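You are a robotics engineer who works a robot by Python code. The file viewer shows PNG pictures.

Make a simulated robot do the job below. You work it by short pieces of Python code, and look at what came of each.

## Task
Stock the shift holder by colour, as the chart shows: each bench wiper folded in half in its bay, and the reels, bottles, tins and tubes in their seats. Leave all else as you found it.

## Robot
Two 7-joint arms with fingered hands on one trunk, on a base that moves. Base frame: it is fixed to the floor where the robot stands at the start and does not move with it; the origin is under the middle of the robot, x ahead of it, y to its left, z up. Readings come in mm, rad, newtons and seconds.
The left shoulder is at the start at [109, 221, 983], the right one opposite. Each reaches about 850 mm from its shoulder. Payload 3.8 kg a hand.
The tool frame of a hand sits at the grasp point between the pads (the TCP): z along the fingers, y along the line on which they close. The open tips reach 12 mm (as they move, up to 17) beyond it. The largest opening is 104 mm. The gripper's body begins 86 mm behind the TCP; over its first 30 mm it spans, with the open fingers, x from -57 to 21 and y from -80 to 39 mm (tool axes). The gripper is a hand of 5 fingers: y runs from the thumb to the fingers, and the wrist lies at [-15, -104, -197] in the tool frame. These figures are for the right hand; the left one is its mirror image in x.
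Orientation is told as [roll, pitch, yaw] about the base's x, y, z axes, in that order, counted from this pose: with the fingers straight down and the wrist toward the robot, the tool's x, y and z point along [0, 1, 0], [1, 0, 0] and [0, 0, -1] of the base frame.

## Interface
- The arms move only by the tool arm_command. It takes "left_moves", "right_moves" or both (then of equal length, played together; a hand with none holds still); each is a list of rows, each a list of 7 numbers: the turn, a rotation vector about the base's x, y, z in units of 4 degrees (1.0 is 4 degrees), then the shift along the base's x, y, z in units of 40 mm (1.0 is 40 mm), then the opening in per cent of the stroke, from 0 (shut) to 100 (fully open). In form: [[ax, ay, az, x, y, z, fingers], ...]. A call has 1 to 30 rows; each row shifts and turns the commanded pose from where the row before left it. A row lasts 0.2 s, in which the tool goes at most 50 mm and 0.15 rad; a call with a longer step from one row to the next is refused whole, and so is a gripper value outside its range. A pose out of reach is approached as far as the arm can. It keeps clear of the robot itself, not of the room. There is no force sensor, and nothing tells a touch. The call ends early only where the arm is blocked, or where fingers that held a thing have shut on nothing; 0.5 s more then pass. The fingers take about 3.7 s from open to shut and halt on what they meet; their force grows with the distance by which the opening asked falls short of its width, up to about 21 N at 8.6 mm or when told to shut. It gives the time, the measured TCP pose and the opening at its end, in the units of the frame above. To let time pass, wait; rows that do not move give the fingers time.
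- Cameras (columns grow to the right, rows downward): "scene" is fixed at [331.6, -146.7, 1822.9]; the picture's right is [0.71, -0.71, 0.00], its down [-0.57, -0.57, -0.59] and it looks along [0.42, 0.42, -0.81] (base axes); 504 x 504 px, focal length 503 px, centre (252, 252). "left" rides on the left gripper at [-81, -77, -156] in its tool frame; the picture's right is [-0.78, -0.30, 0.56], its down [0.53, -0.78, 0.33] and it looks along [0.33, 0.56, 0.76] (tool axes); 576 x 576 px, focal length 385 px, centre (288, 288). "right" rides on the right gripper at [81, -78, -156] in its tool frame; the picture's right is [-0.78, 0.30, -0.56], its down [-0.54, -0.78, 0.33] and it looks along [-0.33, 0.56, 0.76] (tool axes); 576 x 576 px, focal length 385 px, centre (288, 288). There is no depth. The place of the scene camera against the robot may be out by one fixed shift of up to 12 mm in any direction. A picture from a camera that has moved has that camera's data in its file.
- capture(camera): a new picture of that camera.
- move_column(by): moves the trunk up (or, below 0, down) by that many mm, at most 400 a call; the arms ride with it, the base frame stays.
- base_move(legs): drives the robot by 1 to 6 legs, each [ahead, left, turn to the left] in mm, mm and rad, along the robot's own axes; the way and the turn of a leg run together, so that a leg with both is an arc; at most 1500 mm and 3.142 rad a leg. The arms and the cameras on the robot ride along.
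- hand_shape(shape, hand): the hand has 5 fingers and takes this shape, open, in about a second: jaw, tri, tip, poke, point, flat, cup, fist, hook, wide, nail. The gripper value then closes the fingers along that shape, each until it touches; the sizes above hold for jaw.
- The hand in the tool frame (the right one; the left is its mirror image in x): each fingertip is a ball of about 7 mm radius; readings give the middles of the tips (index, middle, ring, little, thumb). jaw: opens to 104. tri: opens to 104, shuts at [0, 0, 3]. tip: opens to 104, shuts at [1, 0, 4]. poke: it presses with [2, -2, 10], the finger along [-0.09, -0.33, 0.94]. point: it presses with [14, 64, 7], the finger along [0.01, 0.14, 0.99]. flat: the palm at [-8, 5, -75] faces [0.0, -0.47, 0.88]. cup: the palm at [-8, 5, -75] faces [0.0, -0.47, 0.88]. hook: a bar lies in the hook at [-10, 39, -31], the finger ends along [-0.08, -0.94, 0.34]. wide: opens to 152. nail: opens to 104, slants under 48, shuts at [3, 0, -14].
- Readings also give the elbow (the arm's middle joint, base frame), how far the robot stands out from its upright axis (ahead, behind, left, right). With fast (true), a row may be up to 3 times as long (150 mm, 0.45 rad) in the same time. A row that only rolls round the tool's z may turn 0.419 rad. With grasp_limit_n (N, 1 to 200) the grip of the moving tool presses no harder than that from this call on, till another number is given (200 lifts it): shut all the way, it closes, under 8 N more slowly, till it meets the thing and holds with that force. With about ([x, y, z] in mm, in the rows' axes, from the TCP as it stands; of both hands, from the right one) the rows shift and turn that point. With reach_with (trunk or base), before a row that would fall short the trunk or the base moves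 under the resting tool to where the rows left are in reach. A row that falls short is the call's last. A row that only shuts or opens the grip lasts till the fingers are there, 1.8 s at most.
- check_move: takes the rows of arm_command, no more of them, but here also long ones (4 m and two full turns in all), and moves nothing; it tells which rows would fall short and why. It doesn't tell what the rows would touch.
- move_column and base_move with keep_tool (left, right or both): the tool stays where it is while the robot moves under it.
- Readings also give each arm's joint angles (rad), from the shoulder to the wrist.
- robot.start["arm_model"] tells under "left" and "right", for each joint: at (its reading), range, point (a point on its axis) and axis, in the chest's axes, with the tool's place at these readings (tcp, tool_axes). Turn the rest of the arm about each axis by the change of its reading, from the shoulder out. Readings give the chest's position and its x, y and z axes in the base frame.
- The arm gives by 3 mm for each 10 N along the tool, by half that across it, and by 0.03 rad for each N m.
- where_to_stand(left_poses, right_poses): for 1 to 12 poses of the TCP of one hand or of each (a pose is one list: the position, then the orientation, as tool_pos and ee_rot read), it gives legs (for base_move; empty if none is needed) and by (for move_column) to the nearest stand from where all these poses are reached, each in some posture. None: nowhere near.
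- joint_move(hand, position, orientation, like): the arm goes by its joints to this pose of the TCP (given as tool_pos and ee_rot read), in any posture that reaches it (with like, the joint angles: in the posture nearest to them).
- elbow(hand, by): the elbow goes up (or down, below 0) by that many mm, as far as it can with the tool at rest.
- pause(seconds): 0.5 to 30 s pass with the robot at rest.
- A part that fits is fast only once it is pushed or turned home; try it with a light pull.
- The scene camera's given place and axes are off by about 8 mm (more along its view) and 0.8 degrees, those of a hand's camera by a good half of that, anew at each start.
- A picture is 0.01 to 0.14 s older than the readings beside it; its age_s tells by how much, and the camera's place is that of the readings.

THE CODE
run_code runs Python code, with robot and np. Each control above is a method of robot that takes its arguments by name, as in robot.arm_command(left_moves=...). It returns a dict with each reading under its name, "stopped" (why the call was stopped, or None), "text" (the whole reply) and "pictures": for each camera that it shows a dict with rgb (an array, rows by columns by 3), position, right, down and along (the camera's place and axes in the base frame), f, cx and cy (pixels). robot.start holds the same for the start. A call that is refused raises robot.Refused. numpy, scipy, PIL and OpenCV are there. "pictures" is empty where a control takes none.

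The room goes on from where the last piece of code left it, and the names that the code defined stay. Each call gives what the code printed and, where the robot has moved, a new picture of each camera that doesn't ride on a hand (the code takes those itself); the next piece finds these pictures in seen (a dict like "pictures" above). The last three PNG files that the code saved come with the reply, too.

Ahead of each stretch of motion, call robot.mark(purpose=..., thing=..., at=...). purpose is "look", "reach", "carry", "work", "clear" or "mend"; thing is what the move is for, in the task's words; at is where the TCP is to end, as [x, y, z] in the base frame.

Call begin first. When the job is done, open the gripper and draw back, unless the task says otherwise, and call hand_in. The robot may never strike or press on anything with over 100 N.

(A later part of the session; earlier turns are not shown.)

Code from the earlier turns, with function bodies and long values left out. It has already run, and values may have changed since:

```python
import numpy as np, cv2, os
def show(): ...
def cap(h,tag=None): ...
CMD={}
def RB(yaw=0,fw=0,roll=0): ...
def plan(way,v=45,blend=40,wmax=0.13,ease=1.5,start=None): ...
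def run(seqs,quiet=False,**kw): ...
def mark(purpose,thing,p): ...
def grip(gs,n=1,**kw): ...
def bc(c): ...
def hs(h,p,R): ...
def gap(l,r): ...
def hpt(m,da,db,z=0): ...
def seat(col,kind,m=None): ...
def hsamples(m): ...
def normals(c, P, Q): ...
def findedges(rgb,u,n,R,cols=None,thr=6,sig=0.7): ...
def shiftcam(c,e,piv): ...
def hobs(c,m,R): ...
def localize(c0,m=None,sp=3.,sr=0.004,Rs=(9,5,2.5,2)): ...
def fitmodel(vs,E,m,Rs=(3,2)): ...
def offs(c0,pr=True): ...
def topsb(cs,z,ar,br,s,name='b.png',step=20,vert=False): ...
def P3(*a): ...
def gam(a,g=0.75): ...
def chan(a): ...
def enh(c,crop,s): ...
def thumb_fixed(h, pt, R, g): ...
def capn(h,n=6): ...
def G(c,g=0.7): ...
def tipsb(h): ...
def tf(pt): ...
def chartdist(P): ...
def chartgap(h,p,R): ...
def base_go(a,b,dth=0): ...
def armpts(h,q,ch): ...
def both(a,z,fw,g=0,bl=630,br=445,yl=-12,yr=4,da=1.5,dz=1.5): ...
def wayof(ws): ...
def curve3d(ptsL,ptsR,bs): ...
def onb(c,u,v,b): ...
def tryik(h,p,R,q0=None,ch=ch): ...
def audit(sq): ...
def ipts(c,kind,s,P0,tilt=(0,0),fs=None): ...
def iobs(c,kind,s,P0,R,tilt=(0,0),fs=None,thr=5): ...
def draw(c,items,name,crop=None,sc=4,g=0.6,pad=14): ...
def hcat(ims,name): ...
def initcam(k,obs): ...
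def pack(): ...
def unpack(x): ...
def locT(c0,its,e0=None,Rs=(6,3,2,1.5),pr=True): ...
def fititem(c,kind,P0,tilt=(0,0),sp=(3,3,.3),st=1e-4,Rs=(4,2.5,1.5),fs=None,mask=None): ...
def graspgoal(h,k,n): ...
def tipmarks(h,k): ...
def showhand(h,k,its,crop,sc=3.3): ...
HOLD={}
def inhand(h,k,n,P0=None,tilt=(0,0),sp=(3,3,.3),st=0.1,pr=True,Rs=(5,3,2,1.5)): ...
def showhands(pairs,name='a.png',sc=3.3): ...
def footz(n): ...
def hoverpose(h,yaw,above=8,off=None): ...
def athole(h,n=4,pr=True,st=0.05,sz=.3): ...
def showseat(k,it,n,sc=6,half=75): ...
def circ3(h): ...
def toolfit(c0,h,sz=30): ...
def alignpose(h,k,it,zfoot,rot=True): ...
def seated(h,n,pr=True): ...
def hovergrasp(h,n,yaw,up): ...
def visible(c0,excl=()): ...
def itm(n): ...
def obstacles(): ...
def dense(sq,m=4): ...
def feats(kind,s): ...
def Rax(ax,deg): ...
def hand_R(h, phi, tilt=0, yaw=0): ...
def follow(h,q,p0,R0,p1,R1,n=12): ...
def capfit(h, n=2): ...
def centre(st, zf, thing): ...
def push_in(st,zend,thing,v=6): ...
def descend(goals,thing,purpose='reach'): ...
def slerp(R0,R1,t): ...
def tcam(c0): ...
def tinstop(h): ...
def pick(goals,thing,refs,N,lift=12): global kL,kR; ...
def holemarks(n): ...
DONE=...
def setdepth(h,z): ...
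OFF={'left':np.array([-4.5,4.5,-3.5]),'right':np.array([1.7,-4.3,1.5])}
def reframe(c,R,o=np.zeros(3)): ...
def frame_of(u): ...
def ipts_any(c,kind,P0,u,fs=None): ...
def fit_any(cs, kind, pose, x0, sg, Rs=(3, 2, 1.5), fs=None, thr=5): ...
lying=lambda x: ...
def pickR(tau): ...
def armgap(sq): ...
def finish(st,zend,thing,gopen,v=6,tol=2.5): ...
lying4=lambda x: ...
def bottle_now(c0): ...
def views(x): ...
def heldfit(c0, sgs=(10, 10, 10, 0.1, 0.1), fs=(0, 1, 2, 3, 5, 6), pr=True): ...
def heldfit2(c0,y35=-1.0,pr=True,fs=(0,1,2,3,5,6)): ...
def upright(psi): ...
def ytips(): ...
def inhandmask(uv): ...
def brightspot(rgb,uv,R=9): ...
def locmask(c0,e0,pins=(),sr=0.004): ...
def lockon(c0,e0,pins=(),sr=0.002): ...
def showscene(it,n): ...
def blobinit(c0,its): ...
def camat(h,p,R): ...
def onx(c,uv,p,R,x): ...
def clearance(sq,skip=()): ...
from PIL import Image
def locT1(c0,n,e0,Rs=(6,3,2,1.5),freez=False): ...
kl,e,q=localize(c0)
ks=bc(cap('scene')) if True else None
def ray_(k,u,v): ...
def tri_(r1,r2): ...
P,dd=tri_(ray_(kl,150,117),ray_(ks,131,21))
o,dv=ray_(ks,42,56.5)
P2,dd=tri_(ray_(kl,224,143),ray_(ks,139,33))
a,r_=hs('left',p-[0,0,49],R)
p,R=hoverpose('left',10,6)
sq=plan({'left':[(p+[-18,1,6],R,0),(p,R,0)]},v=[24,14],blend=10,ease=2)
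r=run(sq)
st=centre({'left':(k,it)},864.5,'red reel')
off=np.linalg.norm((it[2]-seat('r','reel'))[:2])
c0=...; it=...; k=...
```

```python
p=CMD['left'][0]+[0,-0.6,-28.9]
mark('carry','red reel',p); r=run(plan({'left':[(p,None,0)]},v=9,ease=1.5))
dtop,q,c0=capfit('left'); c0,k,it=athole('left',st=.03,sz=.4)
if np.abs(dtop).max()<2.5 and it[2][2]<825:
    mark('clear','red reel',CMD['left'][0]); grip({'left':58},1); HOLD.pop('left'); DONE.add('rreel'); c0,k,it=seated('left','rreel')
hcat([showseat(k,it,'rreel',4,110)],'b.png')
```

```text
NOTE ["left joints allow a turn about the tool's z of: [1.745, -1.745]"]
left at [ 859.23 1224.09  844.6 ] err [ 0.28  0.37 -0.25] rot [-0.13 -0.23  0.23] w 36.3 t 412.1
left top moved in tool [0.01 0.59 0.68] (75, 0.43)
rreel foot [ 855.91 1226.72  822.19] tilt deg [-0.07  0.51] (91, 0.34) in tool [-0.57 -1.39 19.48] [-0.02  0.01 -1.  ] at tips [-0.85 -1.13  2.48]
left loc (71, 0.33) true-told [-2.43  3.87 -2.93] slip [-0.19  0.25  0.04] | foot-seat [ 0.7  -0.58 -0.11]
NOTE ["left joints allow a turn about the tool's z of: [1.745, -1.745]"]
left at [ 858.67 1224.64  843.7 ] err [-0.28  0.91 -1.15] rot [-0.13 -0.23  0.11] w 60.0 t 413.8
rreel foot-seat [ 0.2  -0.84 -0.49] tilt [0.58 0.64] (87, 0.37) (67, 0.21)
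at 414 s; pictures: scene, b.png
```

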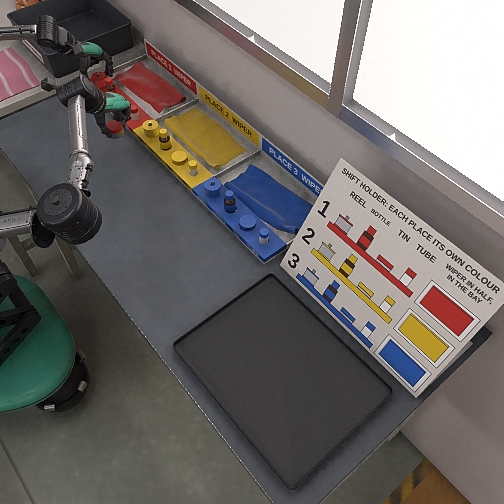

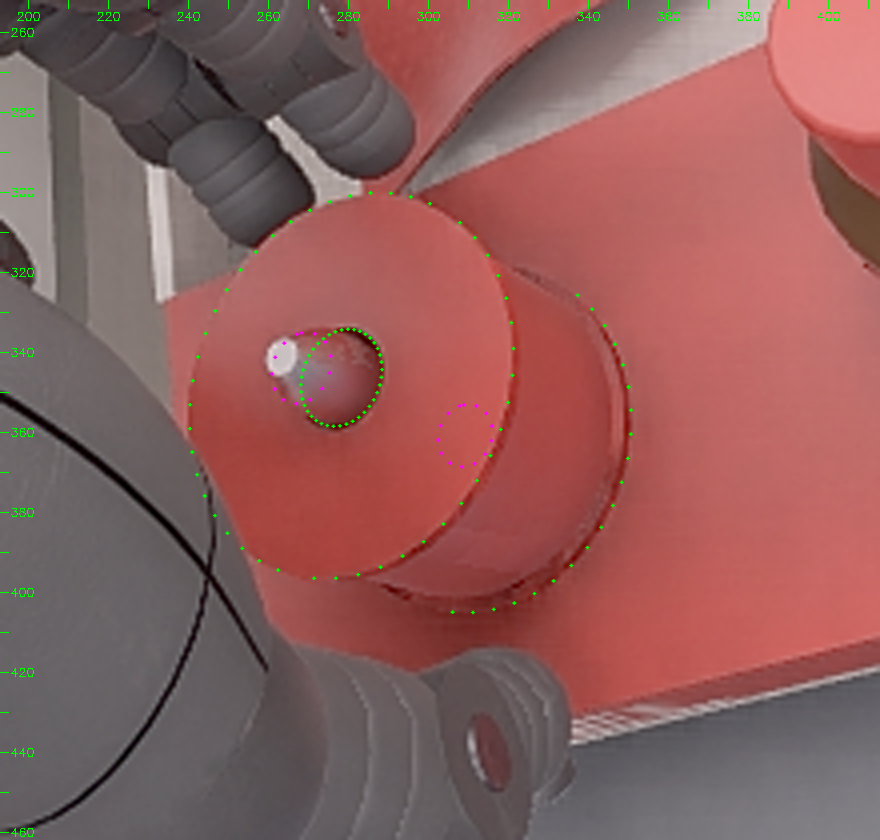

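```python
pt,Rt=hoverpose('right',25,7); p0=CMD['left'][0]; q0=CMD['right'][0]; print(pt)
way={'left':[(p0+[0,0,58],None,58),([790,1290,960],None,70),([715,1315,985],None,85),([700,1315,985],None,90)],
     'right':[(q0+[3,10,0],None,0),([790,1060,893],Rt,0),(pt+[-8,0,20],Rt,0),(pt,Rt,0)]}
sq=plan(way,v=[22,34,30,11],blend=[14,40,12,10],ease=2); audit(sq); armgap(sq); clearance(dense(sq),skip=['rreel'])
for a_,b_ in zip(sq['left'],sq['right']): print(a_[0].round(),round(a_[2]),b_[0].round())
```

```text
[ 852.88 1090.81  849.31]
min hand gap 91.4 7 min chart gap 537.0 0
13 rows: ['every row is in reach']
arm gap (91, 7, (np.int64(0), np.int64(0)))
clearance {'left': (14.0, 'rpin', 0, 11), 'right': (22.1, 'rtube', 47, 12)}
[ 859. 1224.  850.] 58 [749. 937. 897.]
[ 859. 1224.  865.] 58 [750. 939. 897.]
[ 859. 1224.  886.] 58 [751. 943. 897.]
[ 853. 1230.  908.] 59 [755. 956. 896.]
[ 834. 1247.  923.] 62 [765. 986. 895.]
[ 816. 1265.  938.] 65 [ 775. 1016.  894.]
[ 796. 1282.  953.] 69 [ 787. 1045.  892.]
[ 772. 1295.  965.] 74 [ 803. 1065.  887.]
[ 747. 1304.  974.] 79 [ 821. 1078.  879.]
[ 722. 1313.  983.] 84 [ 840. 1088.  871.]
[ 707. 1315.  985.] 88 [ 849. 1091.  859.]
[ 702. 1315.  985.] 89 [ 852. 1091.  852.]
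[ 700. 1315.  985.] 90 [ 853. 1091.  849.]
at 414 s; pictures: scene
```

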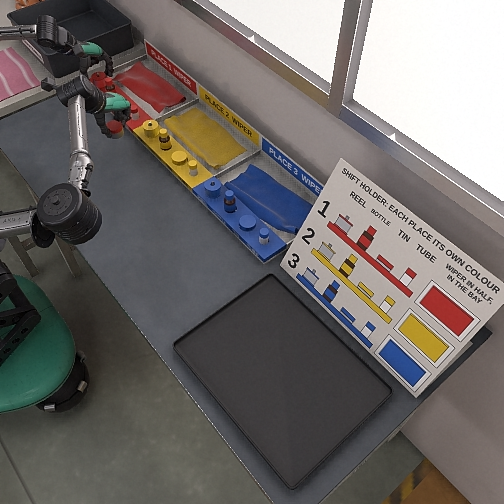

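```python
mark('carry','red tin',pt); r=run(sq); print(r.get('stopped'))
c0,k,it=athole('right',st=.03,sz=.4); hcat([showseat(k,it,'rtin',4,110)],'b.png')
```

```text
NOTE ["left joints allow a turn about the tool's z of: [2.269, -2.094]", "right joints allow a turn about the tool's z of: [1.047, -0.349]"]
left at [ 699.11 1315.51  984.1 ] err [-0.89  0.51 -0.9 ] rot [-0.15 -0.12  0.23] w 93.1 t 416.9
right at [ 853.06 1092.05  849.5 ] err [0.19 1.23 0.19] rot [-0.06 -0.01 -0.04] w 35.5 t 416.9
None
rtin foot [ 854.79 1087.42  829.45] tilt deg [ 0.49 -0.29] (65, 0.26) in tool [-0.57  0.99 21.55] [-0.01  0.02 -1.  ] at tips [-0.8   1.44  2.56]
right loc (158, 0.15) true-told [ 0.21 -4.61  1.47] slip [-0.19 -0.3   0.03] | foot-seat [-0.02  0.13  7.15]
at 417 s; pictures: scene, b.png
```

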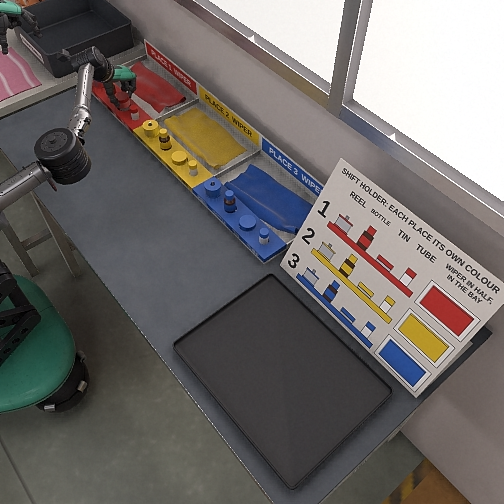

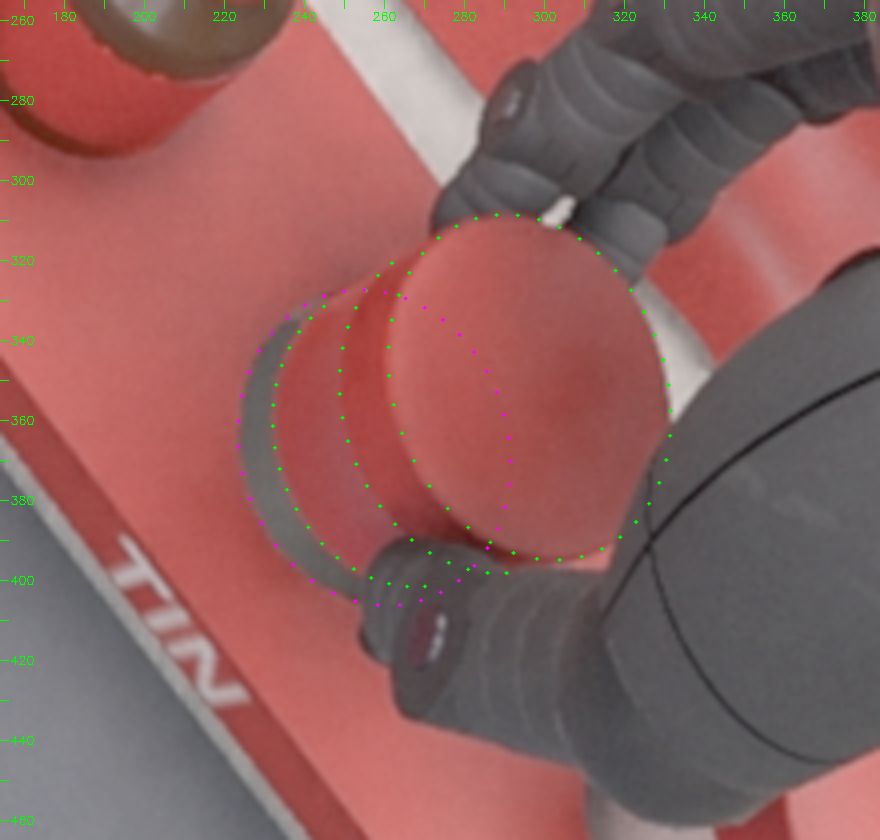

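```python
print(tinstop('right'))
finish({'right':(k,it)},{'right':tinstop('right')},'red tin',{'right':54},v=5); print(HOLD,DONE)
```

```text
812.5505110384976
right foot-seat [-0.3   0.23  7.59]
NOTE ["right joints allow a turn about the tool's z of: [1.047, -0.349]"]
right at [ 853.14 1091.35  833.3 ] err [-0.04  0.77  1.34] rot [-0.01 -0.11 -0.15] w 35.5 t 418.3
right top moved in tool [-0.36  1.27  2.3 ] (45, 0.24)
NOTE ["right joints allow a turn about the tool's z of: [1.047, -0.349]"]
right at [ 851.73 1091.31  832.3 ] err [-1.44  0.72  0.34] rot [-0.06 -0.01 -0.15] w 53.8 t 420.0
rtin foot-seat [ 1.21 -0.58  0.85] tilt [-0.1  -0.08] (47, 0.18) (140, 0.18)
{} {'yreel', 'rtin', 'btube', 'breel', 'rbot', 'btin', 'ybot', 'rtube', 'rreel', 'ytube', 'bbot', 'ytin'}
at 420 s; pictures: scene, b.png
```

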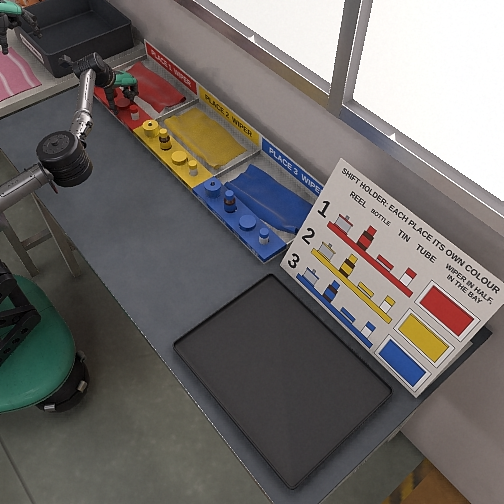

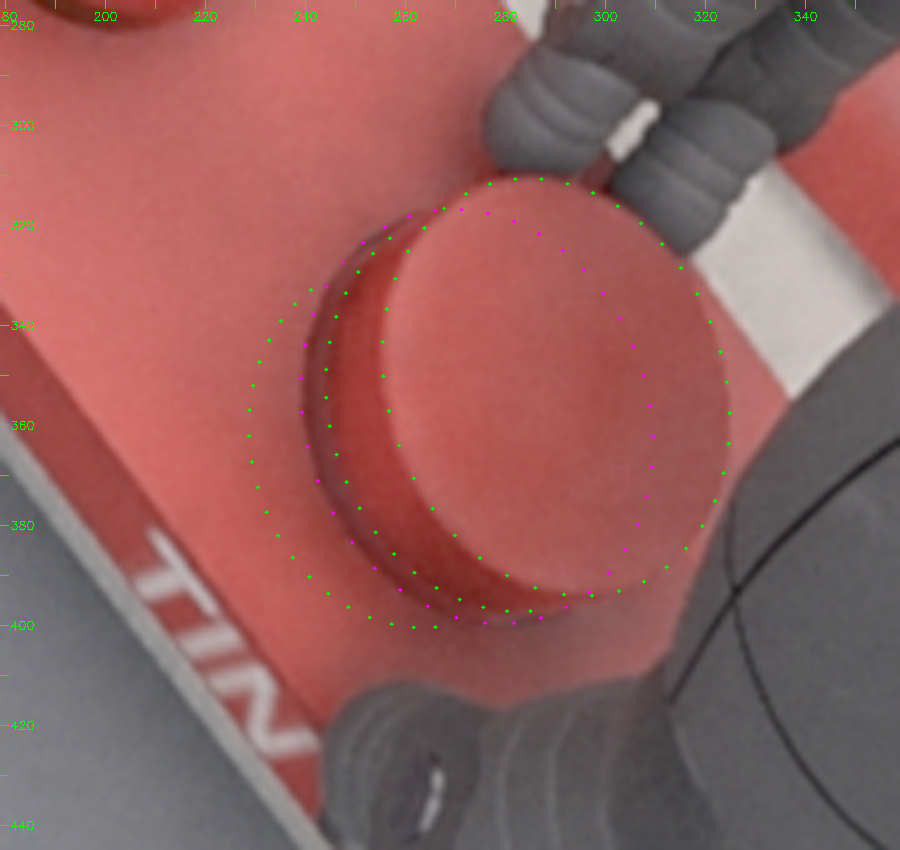

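```python
q0=CMD['right'][0]; pe=np.array([715,800,1000.])
sq=plan({'right':[(q0+[0,0,62],None,54),([800,1040,955],None,65),(pe,RB(10),90)]},v=[20,36,44],blend=[14,50,20],ease=2); audit(sq); armgap(sq); clearance(dense(sq),skip=['rtin'])
mark('clear','red tin',pe); r=run(sq); print(r.get('stopped'))
cL=capn('left',4); cR=capn('right',4); cS=capn('scene',6)
Image.fromarray(np.hstack([cv2.resize(c['rgb'].astype('u1'),(980,980),interpolation=cv2.INTER_CUBIC) for c in (cL,cR)])).save('a.png')
Image.fromarray(cv2.resize(cS['rgb'].astype('u1')[40:290,60:330],None,fx=6,fy=6,interpolation=cv2.INTER_CUBIC)).save('b.png')
```

```text
min hand gap 122.9 5 min chart gap 448.8 13
14 rows: ['every row is in reach']
arm gap (123, 5, (np.int64(0), np.int64(0)))
clearance {'right': (14.4, 'rtube', 0, 10)}
NOTE ["right joints allow a turn about the tool's z of: [2.269, -0.349]"]
right at [ 714.45  800.94 1000.9 ] err [-0.55  0.94  0.9 ] rot [-0.09 -0.13  0.24] w 94.8 t 423.2
None
at 423 s; pictures: scene, a.png, b.png
```

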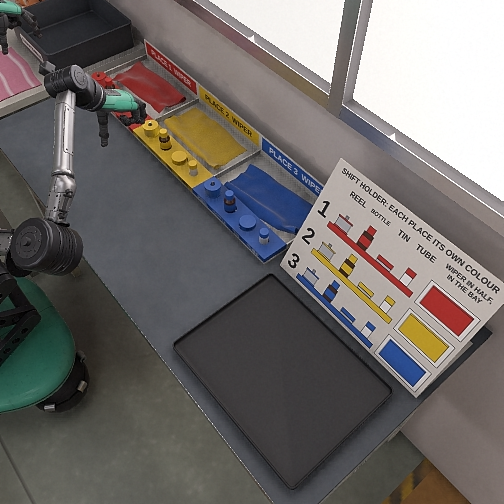

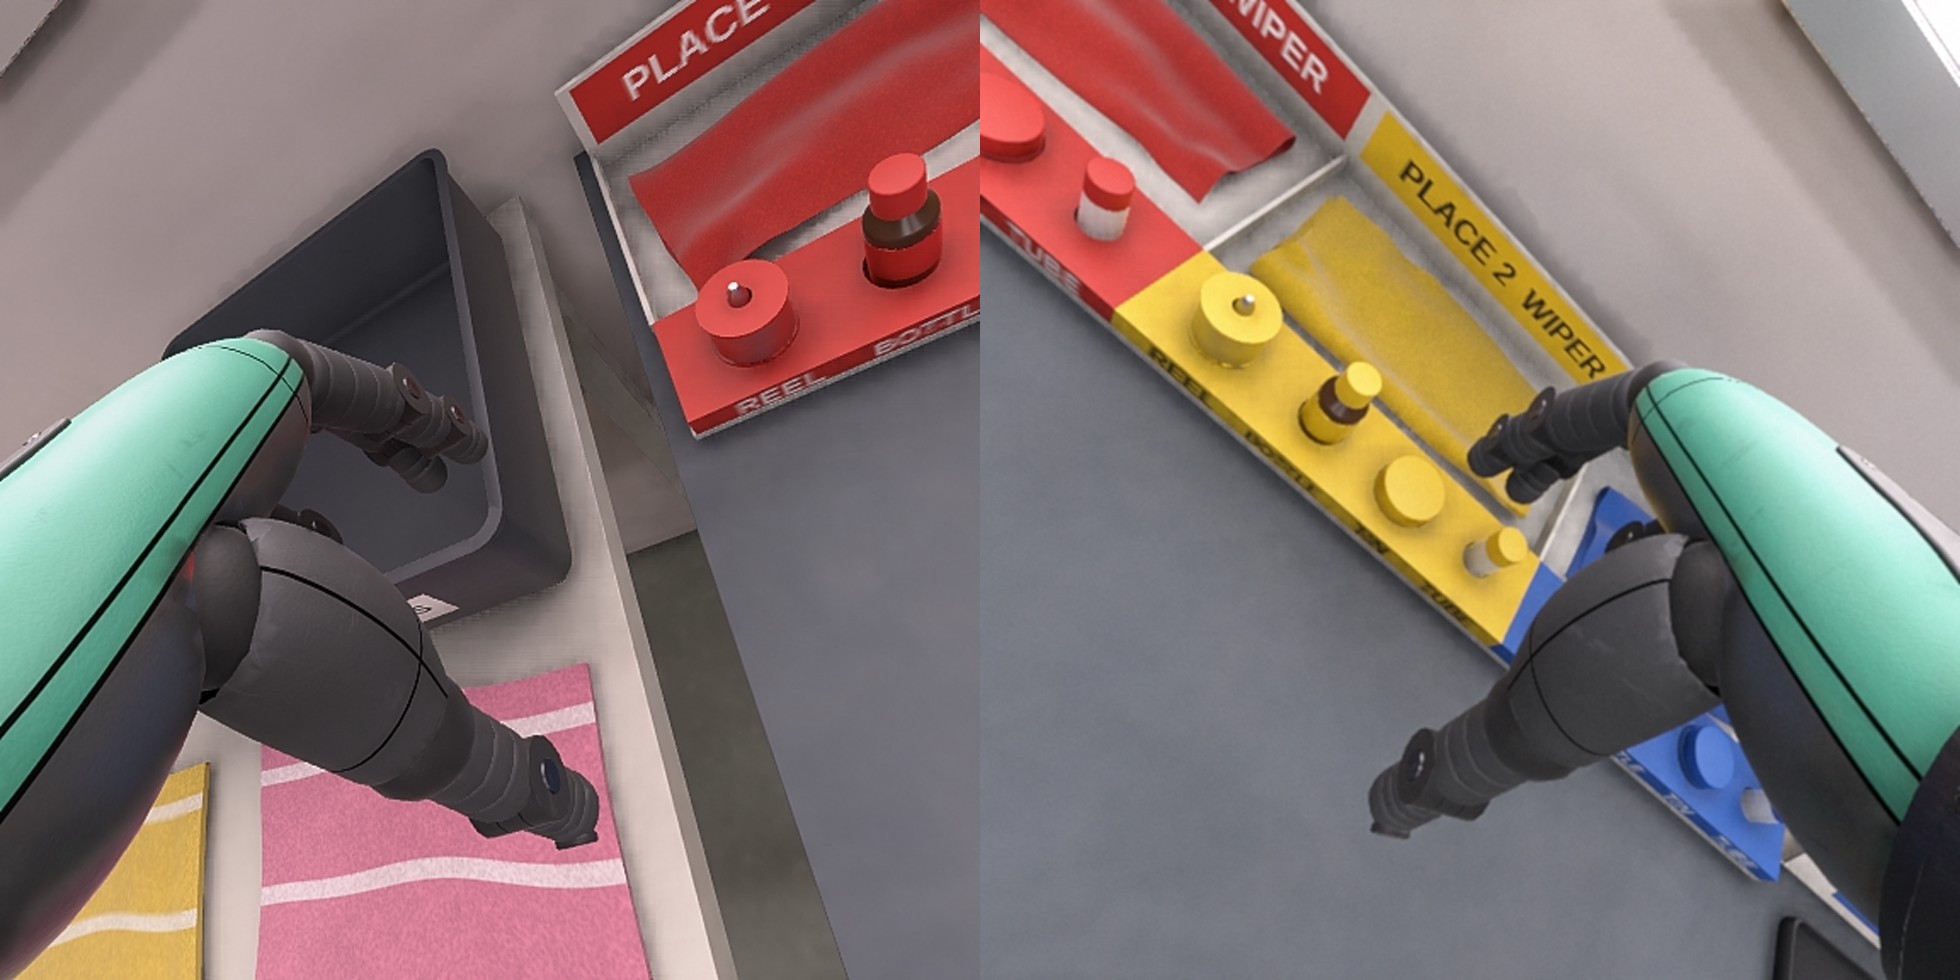

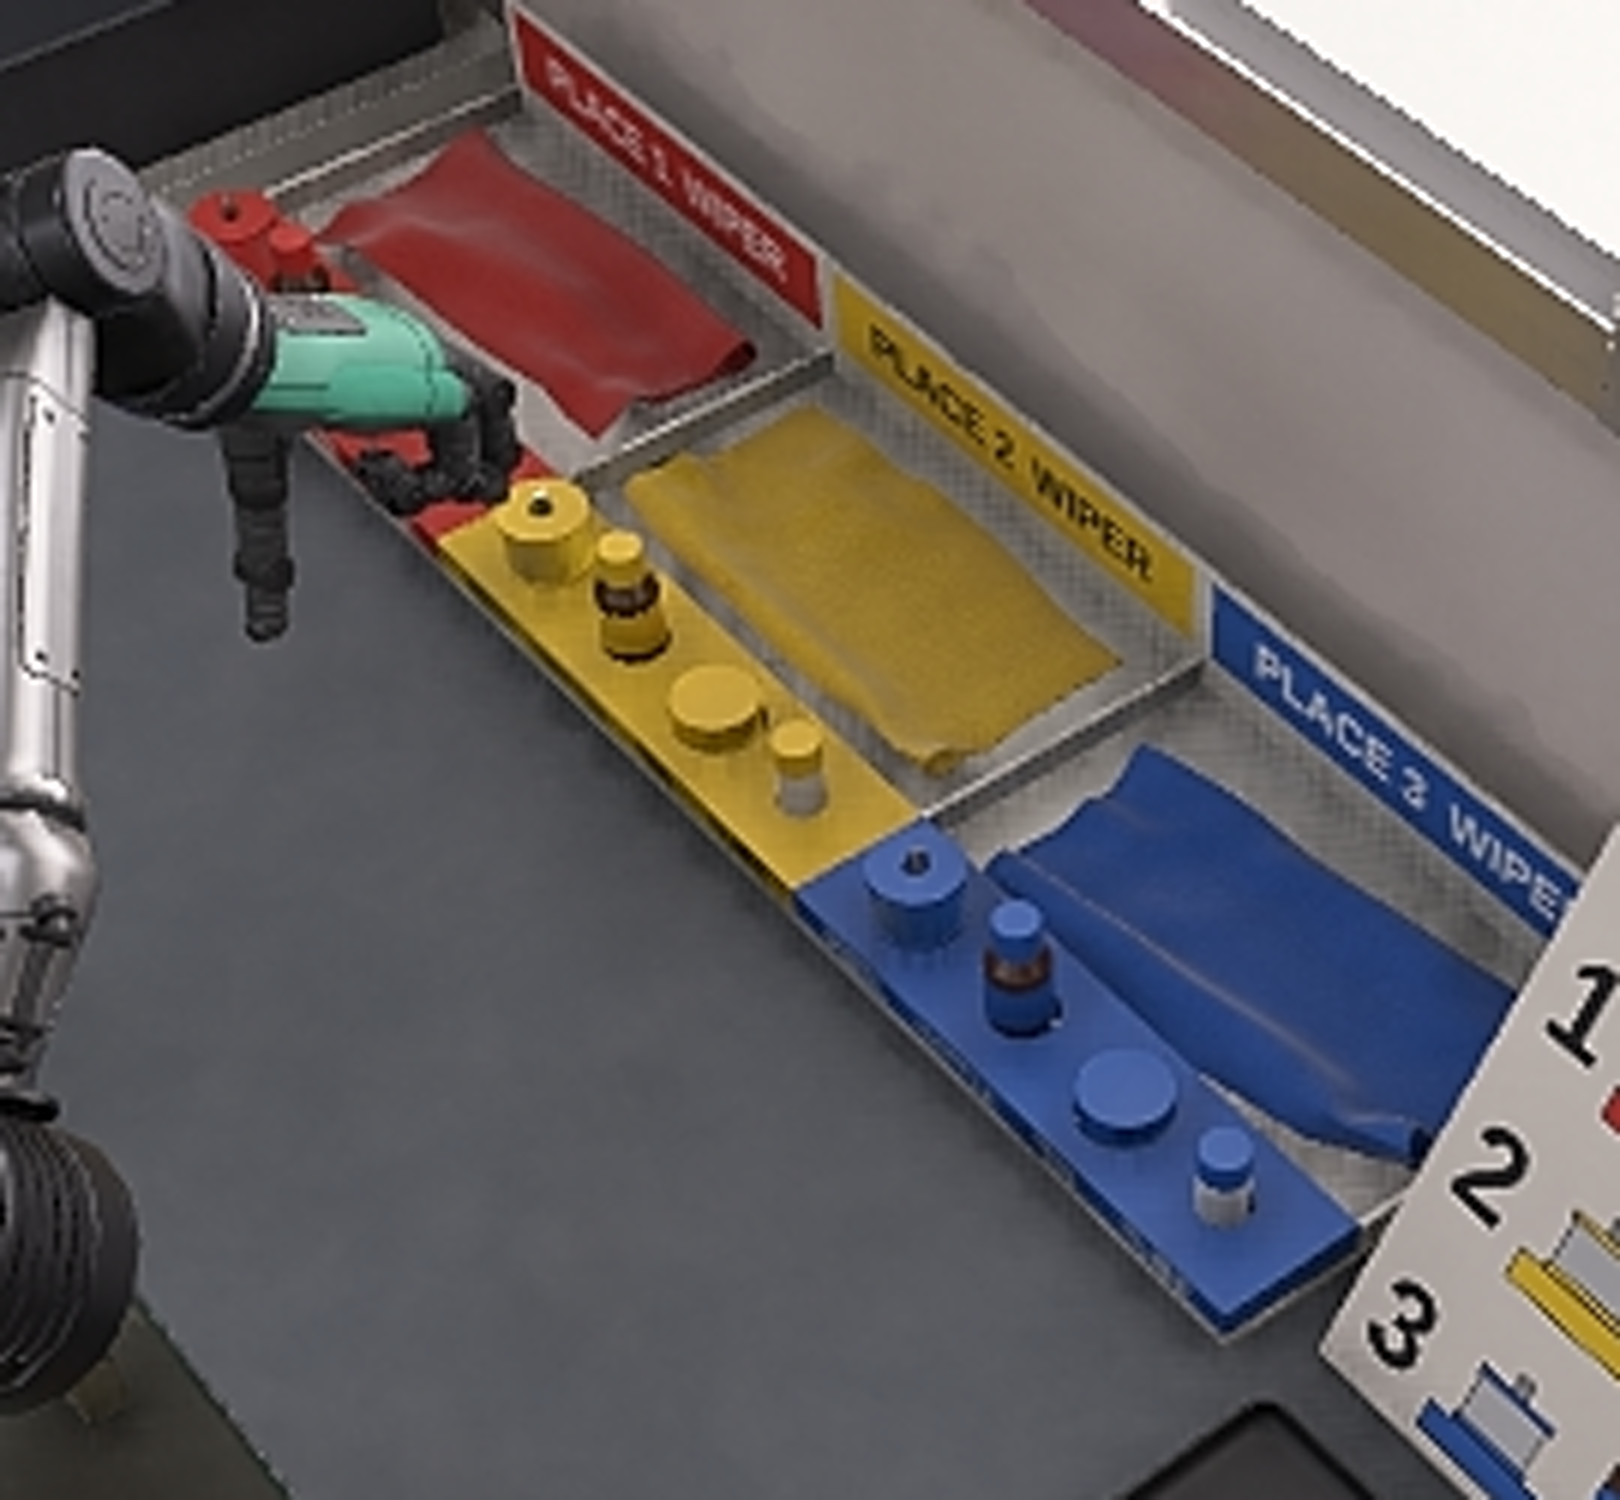

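```python
s0=robot.start['pictures']['scene']['rgb']
Image.fromarray(np.hstack([cv2.resize(x.astype('u1'),(980,980),interpolation=cv2.INTER_CUBIC) for x in (s0,cS['rgb'])])).save('a.png'); show()
```

```text
t 423.2 base [161.37 995.24] 0.33
left [ 699.42 1315.45  983.8 ] [-1.09 -0.92 10.24] w 93.1 q [ 2.35  1.3  -1.44  1.98  1.41 -1.57  0.83] el [ 359. 1497. 1031.]
right [ 714.45  800.94 1000.9 ] [-0.11 -0.11 10.24] w 94.8 q [ 2.42  1.07 -1.49  1.92 -1.59  1.47 -2.44] el [ 417.  540. 1065.]
at 423 s; pictures: a.png
```

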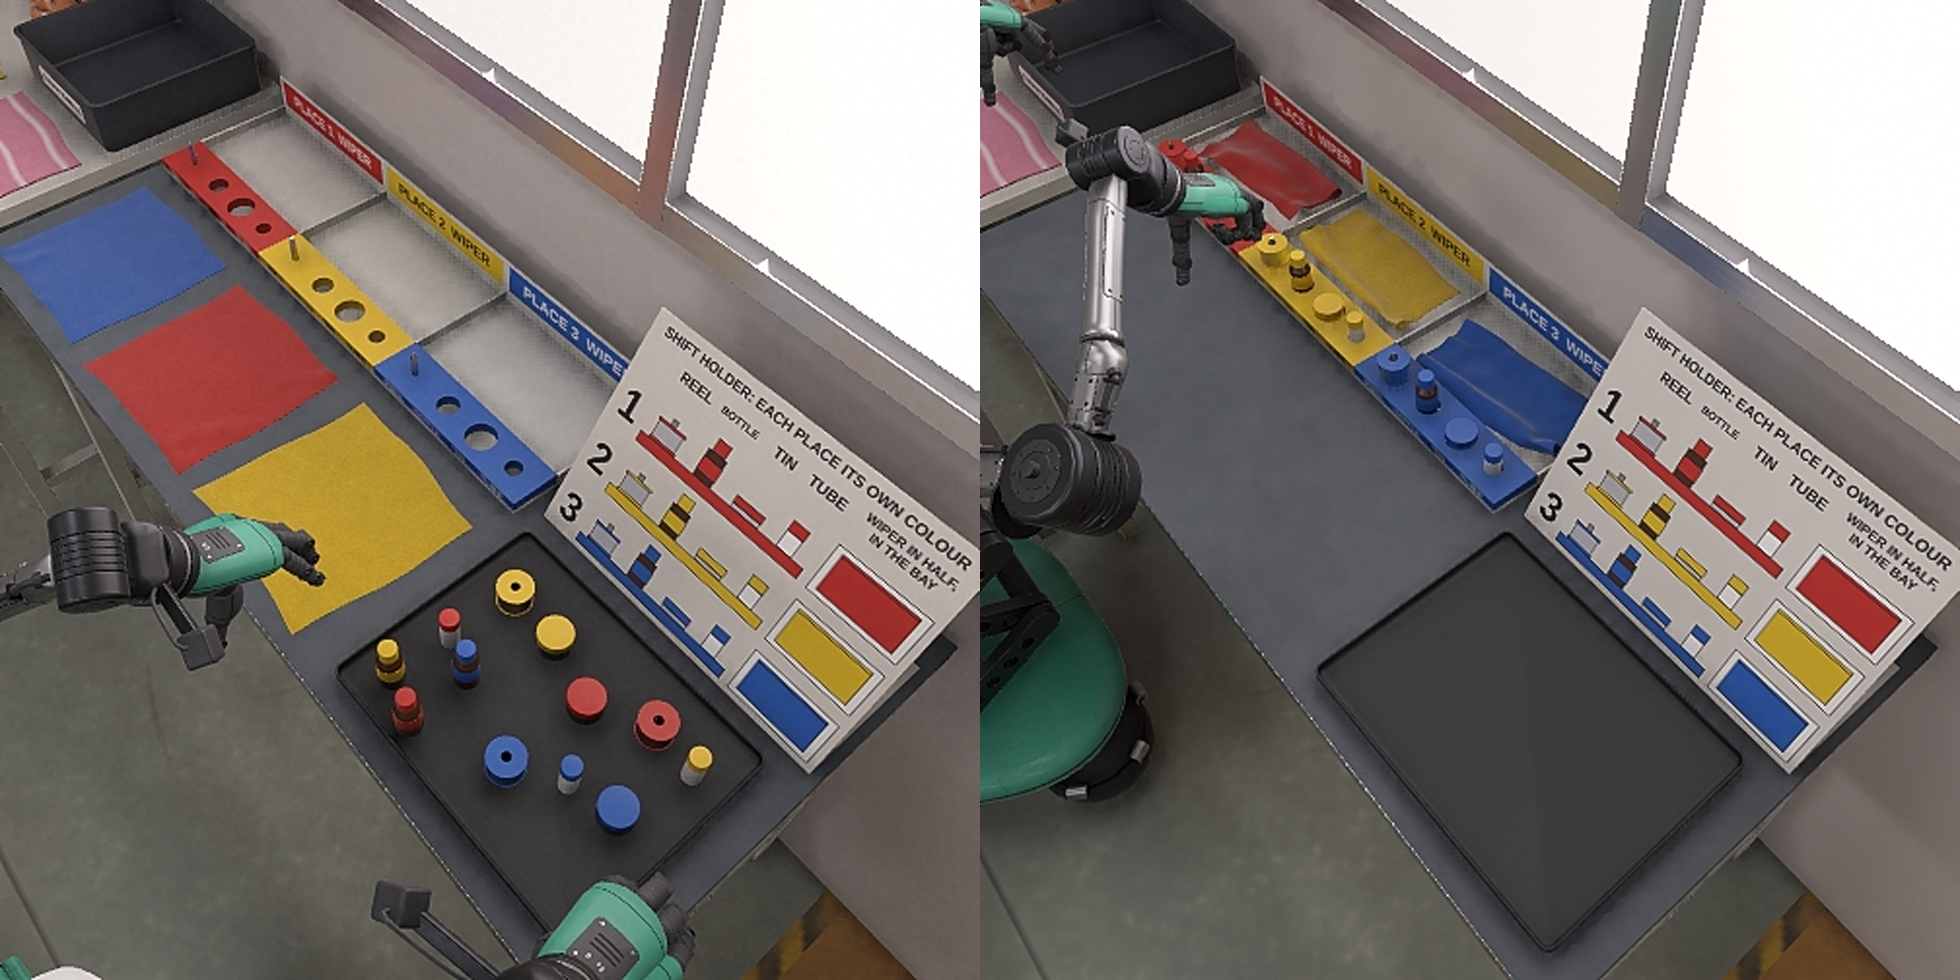

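Request:
hand_in()

```text
Handed in.
```

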